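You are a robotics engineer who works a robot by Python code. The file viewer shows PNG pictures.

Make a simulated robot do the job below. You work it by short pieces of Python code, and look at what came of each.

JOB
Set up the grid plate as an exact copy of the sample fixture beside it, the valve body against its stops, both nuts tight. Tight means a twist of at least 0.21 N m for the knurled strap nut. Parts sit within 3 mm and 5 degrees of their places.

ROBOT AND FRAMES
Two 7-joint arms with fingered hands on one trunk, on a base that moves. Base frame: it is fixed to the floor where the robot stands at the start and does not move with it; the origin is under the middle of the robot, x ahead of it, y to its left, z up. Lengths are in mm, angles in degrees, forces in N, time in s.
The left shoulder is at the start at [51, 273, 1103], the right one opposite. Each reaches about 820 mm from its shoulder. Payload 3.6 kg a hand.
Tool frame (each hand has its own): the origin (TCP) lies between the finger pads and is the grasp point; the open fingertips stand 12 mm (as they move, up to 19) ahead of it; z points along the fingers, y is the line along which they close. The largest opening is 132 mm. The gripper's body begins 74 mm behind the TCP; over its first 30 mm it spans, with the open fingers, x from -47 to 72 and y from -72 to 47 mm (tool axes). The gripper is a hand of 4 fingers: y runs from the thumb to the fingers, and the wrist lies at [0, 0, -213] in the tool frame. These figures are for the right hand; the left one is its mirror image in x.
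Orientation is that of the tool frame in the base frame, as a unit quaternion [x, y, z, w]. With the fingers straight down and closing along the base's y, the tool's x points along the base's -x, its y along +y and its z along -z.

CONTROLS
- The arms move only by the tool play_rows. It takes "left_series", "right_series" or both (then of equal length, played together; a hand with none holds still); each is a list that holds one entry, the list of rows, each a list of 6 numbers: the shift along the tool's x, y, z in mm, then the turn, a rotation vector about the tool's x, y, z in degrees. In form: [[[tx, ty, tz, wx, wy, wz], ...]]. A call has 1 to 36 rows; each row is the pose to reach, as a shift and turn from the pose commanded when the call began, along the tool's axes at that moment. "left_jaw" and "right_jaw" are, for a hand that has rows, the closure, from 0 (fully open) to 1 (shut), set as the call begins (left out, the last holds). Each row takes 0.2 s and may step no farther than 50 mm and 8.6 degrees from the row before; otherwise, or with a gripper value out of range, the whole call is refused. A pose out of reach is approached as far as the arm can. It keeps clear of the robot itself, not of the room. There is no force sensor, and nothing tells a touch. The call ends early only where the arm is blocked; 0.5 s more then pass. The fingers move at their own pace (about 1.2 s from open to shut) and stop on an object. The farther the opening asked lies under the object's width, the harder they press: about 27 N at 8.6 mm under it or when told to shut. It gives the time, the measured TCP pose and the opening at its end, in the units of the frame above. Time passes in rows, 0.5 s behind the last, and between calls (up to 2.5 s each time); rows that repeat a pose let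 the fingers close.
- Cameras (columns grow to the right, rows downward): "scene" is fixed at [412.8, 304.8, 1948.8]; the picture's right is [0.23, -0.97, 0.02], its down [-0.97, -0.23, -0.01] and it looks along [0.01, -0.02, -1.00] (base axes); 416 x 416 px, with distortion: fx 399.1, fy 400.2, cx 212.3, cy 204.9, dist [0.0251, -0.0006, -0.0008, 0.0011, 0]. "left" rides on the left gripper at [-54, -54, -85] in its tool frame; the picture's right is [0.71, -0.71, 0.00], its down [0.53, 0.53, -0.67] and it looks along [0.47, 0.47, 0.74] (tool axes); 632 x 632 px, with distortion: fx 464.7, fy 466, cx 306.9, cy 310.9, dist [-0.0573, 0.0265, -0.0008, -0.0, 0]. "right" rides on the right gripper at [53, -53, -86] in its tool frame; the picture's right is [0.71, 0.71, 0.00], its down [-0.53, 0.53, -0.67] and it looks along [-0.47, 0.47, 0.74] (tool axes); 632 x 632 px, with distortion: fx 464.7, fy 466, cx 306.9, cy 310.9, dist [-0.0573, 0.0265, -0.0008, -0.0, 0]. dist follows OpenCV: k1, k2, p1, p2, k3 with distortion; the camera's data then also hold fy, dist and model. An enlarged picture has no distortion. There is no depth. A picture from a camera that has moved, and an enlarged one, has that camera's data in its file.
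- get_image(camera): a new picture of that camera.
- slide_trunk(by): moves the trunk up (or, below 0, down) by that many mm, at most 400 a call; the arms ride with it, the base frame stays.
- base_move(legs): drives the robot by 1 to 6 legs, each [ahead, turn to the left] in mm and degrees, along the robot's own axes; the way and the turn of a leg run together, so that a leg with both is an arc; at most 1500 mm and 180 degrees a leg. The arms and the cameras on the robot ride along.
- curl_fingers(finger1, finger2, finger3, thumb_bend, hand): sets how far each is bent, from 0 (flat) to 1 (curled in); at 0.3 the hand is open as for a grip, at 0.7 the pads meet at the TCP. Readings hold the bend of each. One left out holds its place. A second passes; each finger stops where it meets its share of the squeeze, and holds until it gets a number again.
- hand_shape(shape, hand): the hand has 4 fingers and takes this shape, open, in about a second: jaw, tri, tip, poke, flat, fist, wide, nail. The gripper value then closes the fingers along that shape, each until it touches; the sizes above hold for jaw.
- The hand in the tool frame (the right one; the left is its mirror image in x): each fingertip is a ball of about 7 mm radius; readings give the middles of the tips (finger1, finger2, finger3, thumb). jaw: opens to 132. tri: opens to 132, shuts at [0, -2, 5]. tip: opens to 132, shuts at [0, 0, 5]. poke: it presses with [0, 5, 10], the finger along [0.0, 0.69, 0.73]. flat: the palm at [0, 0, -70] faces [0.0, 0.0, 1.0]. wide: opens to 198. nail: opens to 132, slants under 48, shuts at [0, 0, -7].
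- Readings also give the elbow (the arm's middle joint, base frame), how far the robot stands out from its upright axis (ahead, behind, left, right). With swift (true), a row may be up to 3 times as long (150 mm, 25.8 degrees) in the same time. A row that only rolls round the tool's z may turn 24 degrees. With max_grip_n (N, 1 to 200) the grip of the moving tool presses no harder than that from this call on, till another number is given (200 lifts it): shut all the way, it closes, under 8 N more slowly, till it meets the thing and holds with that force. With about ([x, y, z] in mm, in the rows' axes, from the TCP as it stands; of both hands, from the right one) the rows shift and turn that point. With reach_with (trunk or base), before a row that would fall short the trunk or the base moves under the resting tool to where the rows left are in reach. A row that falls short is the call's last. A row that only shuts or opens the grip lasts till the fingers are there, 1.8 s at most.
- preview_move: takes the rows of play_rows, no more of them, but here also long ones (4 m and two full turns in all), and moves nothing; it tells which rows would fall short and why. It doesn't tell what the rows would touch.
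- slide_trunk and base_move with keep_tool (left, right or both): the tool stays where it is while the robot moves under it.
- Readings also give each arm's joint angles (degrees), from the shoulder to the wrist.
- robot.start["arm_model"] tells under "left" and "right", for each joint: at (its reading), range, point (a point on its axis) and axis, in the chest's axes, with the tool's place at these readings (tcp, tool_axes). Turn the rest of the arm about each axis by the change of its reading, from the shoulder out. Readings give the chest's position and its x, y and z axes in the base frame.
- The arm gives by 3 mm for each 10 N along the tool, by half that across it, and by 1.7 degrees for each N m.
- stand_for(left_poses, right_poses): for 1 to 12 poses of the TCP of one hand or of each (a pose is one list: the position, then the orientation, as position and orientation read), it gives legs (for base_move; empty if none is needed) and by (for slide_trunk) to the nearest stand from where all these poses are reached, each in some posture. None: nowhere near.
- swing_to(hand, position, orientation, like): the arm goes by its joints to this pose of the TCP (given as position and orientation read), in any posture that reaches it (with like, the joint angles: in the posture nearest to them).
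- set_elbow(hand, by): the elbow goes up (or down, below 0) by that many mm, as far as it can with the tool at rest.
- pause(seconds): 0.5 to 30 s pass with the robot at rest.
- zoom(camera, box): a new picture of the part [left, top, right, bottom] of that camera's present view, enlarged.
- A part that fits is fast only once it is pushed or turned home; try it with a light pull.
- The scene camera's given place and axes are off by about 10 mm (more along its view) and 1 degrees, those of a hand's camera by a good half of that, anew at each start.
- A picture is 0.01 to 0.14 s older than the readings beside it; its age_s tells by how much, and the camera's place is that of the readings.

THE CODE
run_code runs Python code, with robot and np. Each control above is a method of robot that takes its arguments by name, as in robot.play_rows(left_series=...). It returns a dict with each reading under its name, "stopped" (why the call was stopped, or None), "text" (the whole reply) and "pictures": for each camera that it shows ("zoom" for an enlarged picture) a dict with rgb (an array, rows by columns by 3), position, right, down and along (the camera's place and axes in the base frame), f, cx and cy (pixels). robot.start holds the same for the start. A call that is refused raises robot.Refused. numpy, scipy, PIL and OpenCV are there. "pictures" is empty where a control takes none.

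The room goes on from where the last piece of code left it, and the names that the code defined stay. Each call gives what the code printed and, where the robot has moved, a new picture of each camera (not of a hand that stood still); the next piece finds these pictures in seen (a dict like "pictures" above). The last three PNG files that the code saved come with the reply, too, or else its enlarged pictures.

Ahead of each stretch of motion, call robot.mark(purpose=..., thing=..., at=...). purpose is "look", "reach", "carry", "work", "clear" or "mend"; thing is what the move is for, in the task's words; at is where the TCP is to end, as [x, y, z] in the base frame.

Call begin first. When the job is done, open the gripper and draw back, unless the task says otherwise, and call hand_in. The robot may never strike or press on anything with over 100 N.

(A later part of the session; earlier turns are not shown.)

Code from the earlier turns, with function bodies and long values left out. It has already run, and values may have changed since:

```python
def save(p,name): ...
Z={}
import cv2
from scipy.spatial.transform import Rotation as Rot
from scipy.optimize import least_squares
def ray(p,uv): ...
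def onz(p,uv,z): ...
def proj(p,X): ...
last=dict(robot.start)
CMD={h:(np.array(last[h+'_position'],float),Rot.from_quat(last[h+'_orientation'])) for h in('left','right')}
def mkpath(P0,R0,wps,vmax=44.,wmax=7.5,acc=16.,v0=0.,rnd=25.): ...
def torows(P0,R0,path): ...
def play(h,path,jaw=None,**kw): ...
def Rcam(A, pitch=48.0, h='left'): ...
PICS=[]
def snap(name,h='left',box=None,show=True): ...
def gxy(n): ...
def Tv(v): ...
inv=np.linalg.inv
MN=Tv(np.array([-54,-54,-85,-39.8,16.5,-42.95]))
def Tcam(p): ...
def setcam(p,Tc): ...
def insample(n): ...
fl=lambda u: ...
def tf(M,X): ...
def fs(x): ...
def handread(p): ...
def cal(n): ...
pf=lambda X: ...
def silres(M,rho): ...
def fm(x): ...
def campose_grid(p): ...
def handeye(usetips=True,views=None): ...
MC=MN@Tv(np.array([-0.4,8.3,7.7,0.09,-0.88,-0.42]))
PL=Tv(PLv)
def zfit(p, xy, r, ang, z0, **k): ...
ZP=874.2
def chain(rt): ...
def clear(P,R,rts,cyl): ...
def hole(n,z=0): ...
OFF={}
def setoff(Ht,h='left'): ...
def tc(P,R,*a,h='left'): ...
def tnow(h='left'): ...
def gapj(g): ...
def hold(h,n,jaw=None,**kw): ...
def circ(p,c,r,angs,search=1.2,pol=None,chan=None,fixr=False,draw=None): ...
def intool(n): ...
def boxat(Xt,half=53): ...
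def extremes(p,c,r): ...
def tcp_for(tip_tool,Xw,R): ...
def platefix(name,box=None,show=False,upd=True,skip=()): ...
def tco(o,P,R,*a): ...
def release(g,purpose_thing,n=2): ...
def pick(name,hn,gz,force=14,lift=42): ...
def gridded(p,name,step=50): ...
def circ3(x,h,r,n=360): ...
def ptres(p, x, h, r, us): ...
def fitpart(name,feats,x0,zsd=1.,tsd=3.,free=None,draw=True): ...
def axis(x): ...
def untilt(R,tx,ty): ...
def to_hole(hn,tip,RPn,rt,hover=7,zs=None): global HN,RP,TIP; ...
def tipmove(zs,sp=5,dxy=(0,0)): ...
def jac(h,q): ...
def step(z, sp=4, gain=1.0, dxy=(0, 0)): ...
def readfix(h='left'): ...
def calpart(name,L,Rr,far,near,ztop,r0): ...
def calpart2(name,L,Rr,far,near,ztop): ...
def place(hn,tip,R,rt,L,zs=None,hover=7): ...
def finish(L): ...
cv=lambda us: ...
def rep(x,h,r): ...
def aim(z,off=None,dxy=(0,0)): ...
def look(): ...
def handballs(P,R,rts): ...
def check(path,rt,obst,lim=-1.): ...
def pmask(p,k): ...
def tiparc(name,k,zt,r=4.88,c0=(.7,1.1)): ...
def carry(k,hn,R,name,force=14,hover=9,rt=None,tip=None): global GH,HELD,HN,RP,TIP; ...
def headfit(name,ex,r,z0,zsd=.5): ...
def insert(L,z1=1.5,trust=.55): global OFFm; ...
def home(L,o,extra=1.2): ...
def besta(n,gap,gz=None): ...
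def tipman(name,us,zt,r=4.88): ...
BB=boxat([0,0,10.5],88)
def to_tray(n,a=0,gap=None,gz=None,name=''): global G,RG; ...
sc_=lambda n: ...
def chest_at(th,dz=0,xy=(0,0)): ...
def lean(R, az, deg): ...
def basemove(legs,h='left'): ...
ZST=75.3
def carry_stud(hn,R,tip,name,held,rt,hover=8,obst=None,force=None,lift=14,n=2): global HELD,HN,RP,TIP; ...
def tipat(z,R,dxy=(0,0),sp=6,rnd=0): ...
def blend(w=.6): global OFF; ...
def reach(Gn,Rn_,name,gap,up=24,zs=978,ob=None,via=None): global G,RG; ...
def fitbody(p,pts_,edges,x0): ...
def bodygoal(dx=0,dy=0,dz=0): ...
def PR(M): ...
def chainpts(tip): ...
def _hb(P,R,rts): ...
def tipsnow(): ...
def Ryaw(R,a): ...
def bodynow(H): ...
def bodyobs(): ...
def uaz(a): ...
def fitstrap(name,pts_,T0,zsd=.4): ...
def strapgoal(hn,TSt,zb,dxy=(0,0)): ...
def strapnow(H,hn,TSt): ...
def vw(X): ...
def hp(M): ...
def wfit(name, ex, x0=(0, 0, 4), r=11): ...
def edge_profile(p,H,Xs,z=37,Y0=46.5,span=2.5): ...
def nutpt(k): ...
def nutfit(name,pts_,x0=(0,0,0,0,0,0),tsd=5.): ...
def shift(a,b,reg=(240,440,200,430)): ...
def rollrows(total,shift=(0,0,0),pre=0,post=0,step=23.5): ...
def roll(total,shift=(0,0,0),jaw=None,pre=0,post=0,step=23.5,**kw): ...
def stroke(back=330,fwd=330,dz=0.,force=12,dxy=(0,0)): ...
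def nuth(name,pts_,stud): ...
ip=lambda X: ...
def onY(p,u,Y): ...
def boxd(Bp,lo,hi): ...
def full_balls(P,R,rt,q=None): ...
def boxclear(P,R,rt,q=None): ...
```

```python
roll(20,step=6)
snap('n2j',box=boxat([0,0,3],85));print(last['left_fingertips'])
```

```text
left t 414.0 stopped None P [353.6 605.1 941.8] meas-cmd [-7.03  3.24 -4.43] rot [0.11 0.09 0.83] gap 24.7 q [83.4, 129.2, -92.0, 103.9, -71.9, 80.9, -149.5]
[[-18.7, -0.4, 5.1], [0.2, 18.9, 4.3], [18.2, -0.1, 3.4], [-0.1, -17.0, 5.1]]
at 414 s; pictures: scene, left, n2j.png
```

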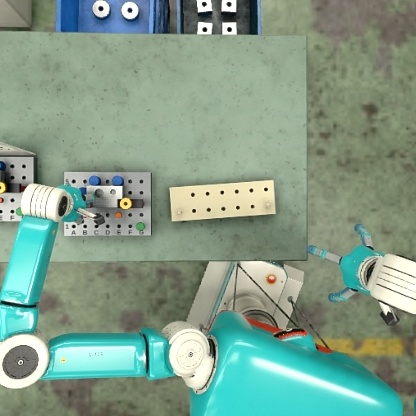

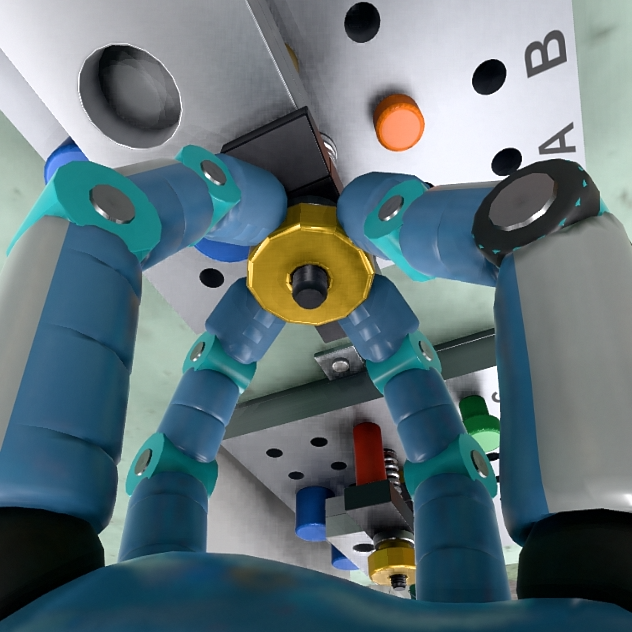

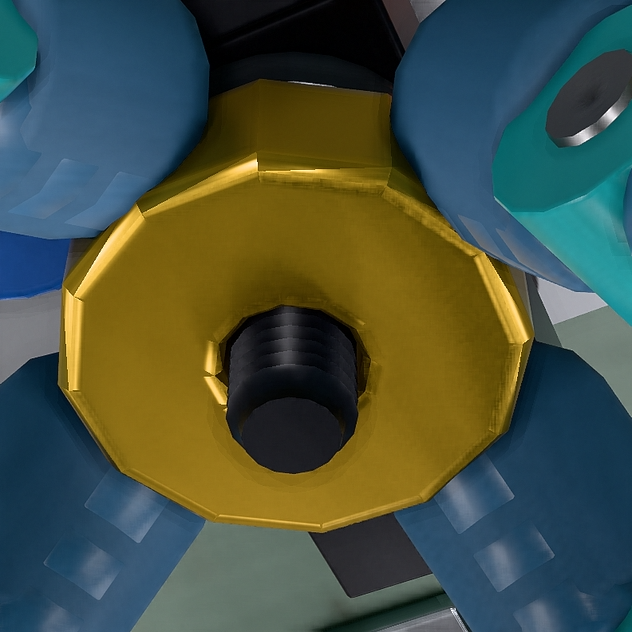

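```python
roll(14,step=6)
snap('n2k',box=boxat([0,0,3],85));print(last['left_fingertips'])
H=platefix('Pn3',upd=False);Rc=CMD['left'][1]
if H is not None:print('true lag',np.degrees((Rot.from_matrix(H[:3,:3])*Rc.inv()).as_rotvec()))
```

```text
left t 415.0 stopped None P [353.5 605.4 941.8] meas-cmd [-7.13  3.54 -4.43] rot [0.03 0.15 1.03] gap 24.7 q [83.4, 129.1, -92.1, 103.7, -71.7, 81.0, -163.5]
[[-18.7, -0.4, 5.1], [0.2, 18.9, 4.3], [18.2, -0.1, 3.4], [-0.1, -17.0, 5.1]]
too few holes ['A1']
at 415 s; pictures: scene, left, n2k.png
```

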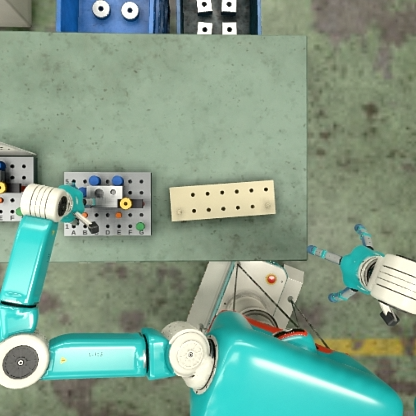

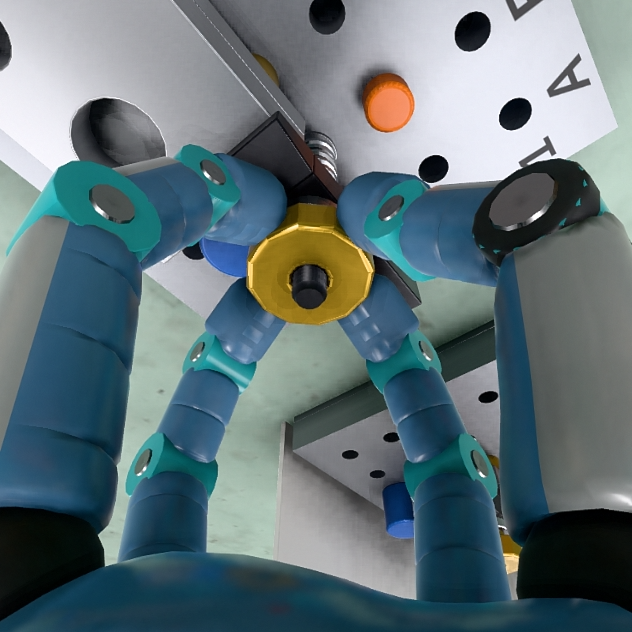

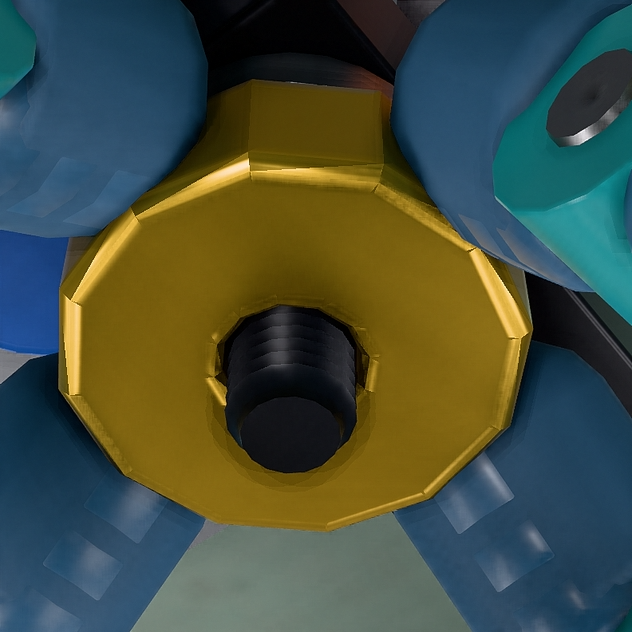

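```python
for k in ('n1m','n1n','n1o','n1q','n1r','n2f','n2g','n2h','n2i','n2j','n2k'):
    p=Z[k];a=Tcam(p)@inv(MN);Rc=p['cmd'][1]
    print(k,np.degrees((Rot.from_matrix(a[:3,:3])*Rc.inv()).as_rotvec())[2].round(2),np.degrees((p['tcp'][1]*Rc.inv()).as_rotvec())[2].round(2))
xq=nuth('n2k',dict(i0=(251,180),i3=(507,337),i6=(328,523),i9=(81,394),u0=(248,152),u3=(532,329),u9=(58,388),l0=(252,79)),[240,342,473])
print(last['left_position'],last['right_position'])
```

```text
n1m -0.14 -0.15
n1n -0.35 -0.39
n1o 0.42 0.42
n1q -0.02 -0.16
n1r 1.21 1.33
n2f 0.08 0.0
n2g -0.24 -0.16
n2h -0.01 0.15
n2i 0.31 0.25
n2j 0.91 0.83
n2k 0.95 1.03
n2k nut [ 0.06  2.09 -0.06  0.01  0.02 -9.67] rms 1.49 sd [0.18 0.17 0.31 0.14 0.15 0.21]
   stud above nut top [6.76 3.04] [-0.65 -0.63 -0.03] -> nut top at 68.54279587144858
[353.5, 605.4, 941.8] [373.7, -3.0, 1170.4]
at 415 s; pictures: none, as the robot has not moved
```

```python
OFF['left']=(np.array([-4.8,3.8,-2.6]),OFF['left'][1])
Pn,Rn=tnow();PE=np.array([240.,490.,1035.])
wp=[tc(np.r_[Pn[:2],962],Rn,20,0),tc(np.r_[Pn[:2],1000],Rn,None,25),tc(PE,Rcam(62))]
path=mkpath(*CMD['left'],wp)
t=robot.preview_move(left_series=[torows(*CMD['left'],path)])['text'];print(t);assert 'every row' in t
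robot.mark(purpose='clear',thing='second knurled strap nut',at=[float(v) for v in PE])
hold('left',1,jaw=gapj(42))
play('left',path,jaw=0.)
snap('fin1','scene',box=[60,158,156,254]);snap('fin2');snap('fin3','scene',box=[0,110,180,290])
```

```text
every row is in reach
left fingertips at the last pose, as now bent (base frame): [[245.0, 473.0, 1029.0], [258.0, 496.0, 1030.0], [234.0, 507.0, 1030.0], [223.0, 485.0, 1029.0]]
left t 416.2 stopped None P [354.8 605.5 944.6] meas-cmd [-5.83  3.64 -1.63] rot [ 0.12  0.08 -0.12] gap 42.4 q [83.6, 129.1, -91.8, 103.5, -71.7, 81.3, -164.6]
left t 418.4 stopped None P [ 239.1  489.3 1035.8] meas-cmd [-5.7  3.1 -1.8] rot [-0.17 -0.13  0.15] gap 132.1 q [116.2, 146.6, -82.8, 132.5, -64.4, 115.3, -141.5]
at 418 s; pictures: scene, left, fin1.png, fin2.png, fin3.png
```

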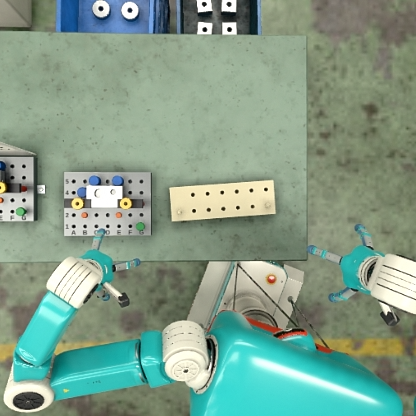

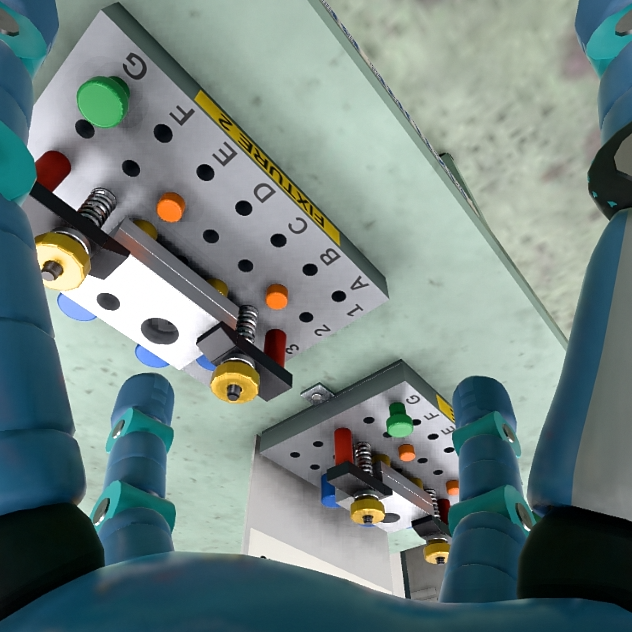

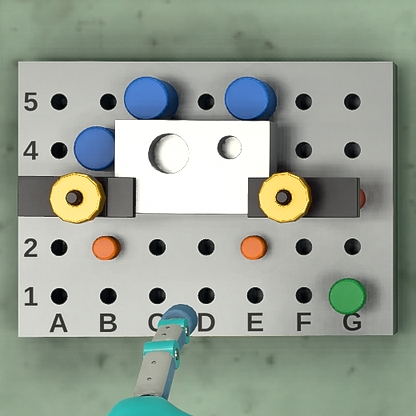

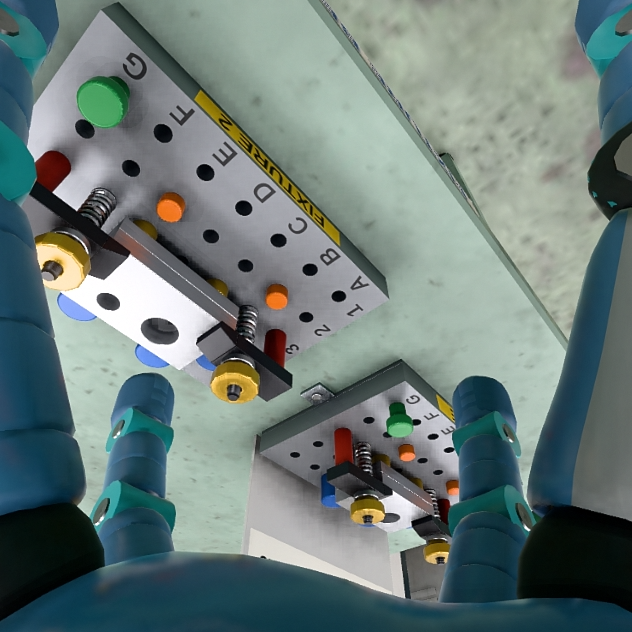

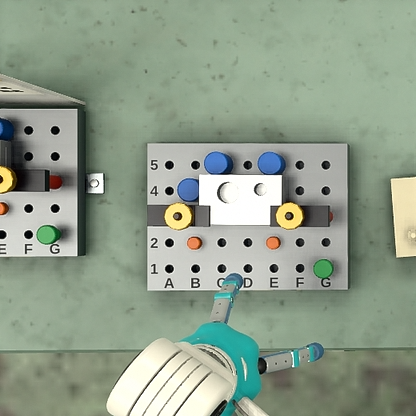

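```python
def sh(a,b,reg):
    A=Z[a]['rgb'].astype(np.float32).mean(2)[reg[0]:reg[1],reg[2]:reg[3]];B=Z[b]['rgb'].astype(np.float32).mean(2)[reg[0]:reg[1],reg[2]:reg[3]]
    w=cv2.createHanningWindow(A.shape[::-1],cv2.CV_32F);return np.round(cv2.phaseCorrelate(A,B,w)[0],2)
for n,reg in dict(bigbore=(126,182,138,196),smallbore=(126,170,205,252),holeA5=(85,120,42,78),holeG4=(132,168,335,370),C5=(70,120,120,185),E5=(70,120,220,285),B4=(122,172,68,112)).items():print(n,sh('scC','fin1',reg))
def prof(k,rows,cols,ax):
    a=Z[k]['rgb'].astype(np.float32)[rows[0]:rows[1],cols[0]:cols[1],0].mean(ax);g=np.abs(np.diff(a));i=g.argmax();w=g[max(i-2,0):i+3];return round(float((np.arange(max(i-2,0),max(i-2,0)+len(w))*w).sum()/w.sum()+(cols[0] if ax==0 else rows[0])+.5),2)
for k in ('scC','fin1'):print(k,'left',prof(k,(123,135),(105,125),0),prof(k,(140,160),(105,125),0),'right',prof(k,(130,170),(260,273),0),'back',prof(k,(112,128),(135,160),1),prof(k,(112,128),(235,260),1),'front',prof(k,(205,220),(145,165),1),prof(k,(205,220),(220,240),1))
snap('fin4','scene',box=[72,172,106,206]);snap('fin5','scene',box=[100,172,134,206])
```

```text
bigbore [1.17 0.22]
smallbore [1.12 1.08]
holeA5 [-0.01  0.01]
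holeG4 [-0.13 -0.17]
C5 [0.2  0.02]
E5 [0.04 0.01]
B4 [0.47 0.12]
scC left 112.98 112.87 right 267.66 back 119.15 119.64 front 212.92 212.62
fin1 left 114.39 114.38 right 269.34 back 119.27 120.2 front 212.67 213.64
at 418 s; pictures: fin4.png, fin5.png
```

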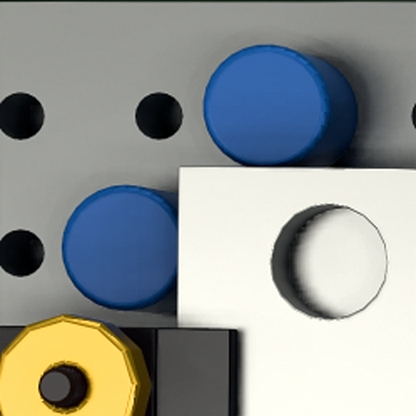

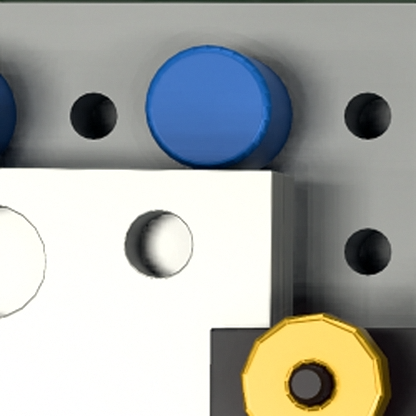

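```python
i0=[i for i,p in enumerate(PICS) if p['name']=='Pb7'][-1]
print(len(PICS),i0)
def bores(p,H):
    q=setcam(p,H@MC);out=[]
    for c,r in ((BB,RB),(SB,RS)):
        w=tf(PL,[*c,37]);e=extremes(q,w,r)
        if e.min()<0 or e.max()>631:out.append(None);continue
        cc,rr,res=circ(q,w,r,[(0,358)],search=1.5);out.append((ip(cc)[:2].round(2).tolist(),rr,res))
    return out
p=sc_('scC')
for u in ((167.5,153),(228,146.5)):print(ip(onz(p,np.array(u),ZP+37)))
BB=ip(onz(p,np.array((167.5,153)),ZP+37))[:2];SB=ip(onz(p,np.array((228,146.5)),ZP+37))[:2];RB=12.;RS=7.
for k in ('scC','fin1'):
    p=sc_(k)
    for c,r in ((BB,RB),(SB,RS)):
        cc,rr,res=circ(p,tf(PL,[*c,37]),r,[(0,358)],search=1.5);print(k,ip(cc)[:2],rr,res)
for i,p in enumerate(PICS[i0:]):
    if 'H' in p:print(i0+i,p['name'],tf(inv(PL),p['H'][:3,3]).round(0),bores(p,p['H']))
```

```text
322 207
[-14.3   26.74  37.  ]
[21.56 30.58 37.  ]
scC [-14.54  26.98] 12.149 0.155
scC [21.53 30.61] 7.249 0.102
fin1 [-14.13  26.64] 11.931 0.163
fin1 [22.3 30.3] 7.232 0.136
207 Pb7 [-69.  -0.  50.] [([-15.22, 26.82], 12.019, 0.156), ([21.9, 30.4], 6.835, 0.302)]
216 PF3 [60. -1. 88.] [([-14.67, 26.93], 12.143, 0.102), ([21.26, 30.78], 7.218, 0.06)]
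218 QF3 [61. -1. 79.] [None, ([21.37, 30.77], 7.224, 0.065)]
220 QF3 [60. -0. 63.] [None, ([21.31, 30.68], 7.187, 0.066)]
236 QB3 [-57.   0.  82.] [([-14.91, 27.11], 12.158, 0.083), None]
238 tmp [-57.   0.  82.] [([-14.85, 27.05], 12.17, 0.086), None]
239 tmp [-57.  -0.  82.] [([-14.85, 27.0], 12.155, 0.08), None]
240 tmp [-57.   0.  82.] [([-14.82, 27.07], 12.175, 0.089), None]
241 QB3 [-58.  -2.  75.] [([-14.84, 27.01], 12.174, 0.079), None]
243 QB3 [-58.  -3.  52.] [([-14.83, 27.07], 12.135, 0.093), None]
245 Pw [-58.  -2.  52.] [([-14.88, 27.12], 12.12, 0.158), None]
254 QF3 [59. -1. 92.] [([-13.81, 27.24], 11.518, 0.292), ([22.55, 31.28], 8.279, 0.214)]
257 QF3 [60.  0. 87.] [([-14.24, 26.39], 11.859, 0.296), ([22.09, 31.74], 7.313, 0.315)]
259 QF3 [60. -0. 83.] [([-14.19, 27.11], 12.117, 0.384), ([22.49, 30.8], 8.164, 0.28)]
261 QF3 [59.  1. 79.] [([-13.75, 26.91], 12.077, 0.341), ([21.41, 30.68], 7.379, 0.33)]
263 QF3 [60.  0. 73.] [([-14.61, 26.26], 12.326, 0.282), ([21.39, 30.91], 6.879, 0.179)]
265 QF3 [60.  0. 73.] [([-14.07, 26.35], 12.604, 0.259), ([21.28, 30.78], 7.014, 0.262)]
267 QF3 [60. -0. 72.] [([-14.53, 26.82], 12.034, 0.116), ([21.46, 31.39], 6.877, 0.302)]
270 QF3 [59. -1. 69.] [([-14.55, 26.78], 11.972, 0.087), ([22.12, 31.13], 7.104, 0.407)]
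273 QF3 [60. -1. 70.] [([-14.57, 26.7], 11.981, 0.09), ([22.92, 31.51], 7.917, 0.173)]
276 QF3 [60. -0. 69.] [([-14.59, 26.76], 11.976, 0.099), ([21.54, 30.33], 6.715, 0.364)]
279 QF3 [60. -0. 69.] [([-14.34, 26.69], 12.008, 0.098), ([21.8, 30.59], 6.301, 0.298)]
284 Pn [61. -1. 68.] [([-14.29, 26.73], 12.057, 0.116), ([21.82, 30.47], 7.141, 0.048)]
287 Pn2 [61. -1. 68.] [([-14.15, 27.03], 11.886, 0.197), ([22.01, 30.37], 7.093, 0.06)]
290 P2n [-120.  128.   42.] [([-14.86, 26.48], 11.428, 0.179), ([19.76, 31.48], 6.236, 0.251)]
292 P2m [-134.  135.   -9.] [None, None]
294 QB3 [-61.  -0.  93.] [([-14.49, 26.38], 12.386, 0.366), ([21.18, 30.13], 7.007, 0.078)]
296 tmp [-61.   0.  93.] [([-14.62, 26.25], 12.32, 0.423), ([21.26, 30.19], 7.018, 0.084)]
297 QB3 [-61.   1.  86.] [([-14.18, 26.75], 11.441, 0.246), ([21.17, 30.12], 6.982, 0.072)]
299 QB3 [-60.   0.  73.] [([-14.67, 26.44], 12.006, 0.173), ([21.2, 30.07], 6.985, 0.072)]
311 QB3 [-59.  -1.  68.] [None, None]
at 418 s; pictures: none, as the robot has not moved
```

```python
H=platefix('finH',upd=False)
snap('fb1',box=[20,160,200,340]);snap('fb2',box=[130,250,310,430])
p=setcam(Z['fb1'],H@MC);o=p['rgb'].copy()
def ovl(o,p):
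    for z,c in ((37,(255,0,0)),(12,(0,255,0))):
        C=np.array([[-46.5,-8.5,z],[43.5,-8.5,z],[43.5,46.5,z],[-46.5,46.5,z],[-46.5,-8.5,z]])
        for a,b in zip(C[:-1],C[1:]):
            for u in proj(p,tf(PL,np.linspace(a,b,30))):cv2.circle(o,(int(round(u[0])),int(round(u[1]))),1,c,-1)
    return o
save(ovl(o,p),'ov1.png');p=setcam(Z['fb2'],H@MC);save(ovl(p['rgb'].copy(),p),'ov2.png')
snap('fb3',box=[300,410,460,570])
```

```text
finH ['A1', 'A2', 'B1', 'C1', 'C2', 'D1', 'D2', 'E1', 'F1', 'F2', 'G2'] rms 0.71 vs read [ 0.15  0.25 -0.46 -0.02 -0.05  0.02] sd [0.14 0.19 0.14]
at 418 s; pictures: ov1.png, ov2.png, fb3.png
```

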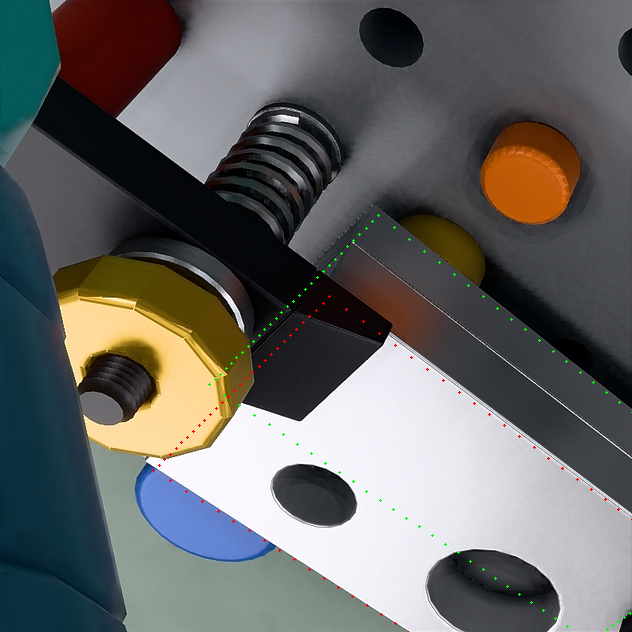

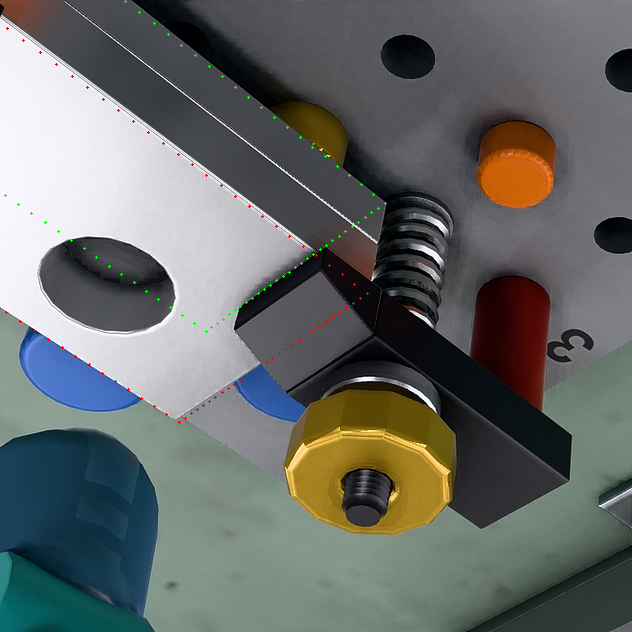

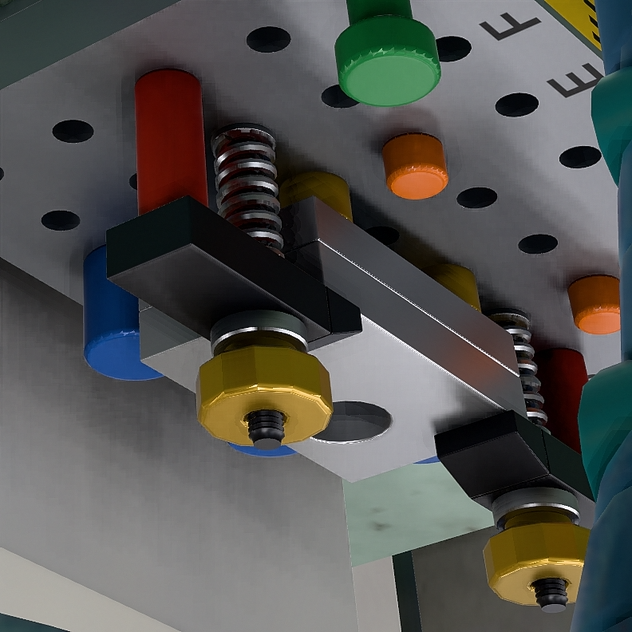

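```python
p1=setcam(Z['fb1'],H@MC);p2=setcam(Z['fb2'],H@MC)
for p,u,z,n in ((p1,(376,206),12,'front-right-bottom'),(p1,(145,460),37,'back-right-top'),(p2,(386,205),12,'front-left-bottom'),(p2,(178,419),37,'back-left-top')):print(n,ip(onz(p,np.array(u,float),ZP+z)))
p3=setcam(Z['fb3'],H@MC)
hs=dict(G2=(268,39),F1=(452,49),E1=(517,105),D1=(579,157),D2=(476,197),C2=(537,243),G4=(72,131),F5=(60,219.5))
s=least_squares(lambda x:np.concatenate([proj(p3,tf(PL@Tv([x[0],x[1],x[2],x[4],x[5],x[3]]),gxy(k)))[0]-u for k,u in hs.items()]+[x[4:]*5]),[-315,45,0,0,0,0]);print(s.x,np.abs(s.fun).max())
PS=PL@Tv([s.x[0],s.x[1],s.x[2],s.x[4],s.x[5],s.x[3]])
def ons(u,z):
    o,v=ray(p3,np.array(u,float));o=tf(inv(PS),o);v=PS[:3,:3].T@v;return o+v*(z-o[2])/v[2]
for u,z,n in (((315,196),12,'front-right-bottom'),((140,360),37,'back-right-top'),((354,482),37,'back-left-top'),((513,337),12,'front-left-bottom'),((265,440),ZST,'stud F3 top'),((552,608),ZST,'stud B3 top')):print('sample',n,ons(u,z))
```

```text
front-right-bottom [44.76 -9.73 12.  ]
back-right-top [45.62 45.51 37.  ]
front-left-bottom [-47.04  -8.3   12.  ]
back-left-top [-45.88  46.    37.  ]
[-309.62   39.65    0.61   -0.26    0.01   -0.16] 2.2624212432992294
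sample front-right-bottom [44.46 -9.39 12.  ]
sample back-right-top [45.7  45.63 37.  ]
sample back-left-top [-46.67  44.93  37.  ]
sample front-left-bottom [-48.68  -8.99  12.  ]
sample stud F3 top [62.71 -1.28 75.3 ]
sample stud B3 top [-59.36  -0.33  75.3 ]
at 418 s; pictures: none, as the robot has not moved
```

Request:
hand_in()

```text
Handed in.
```

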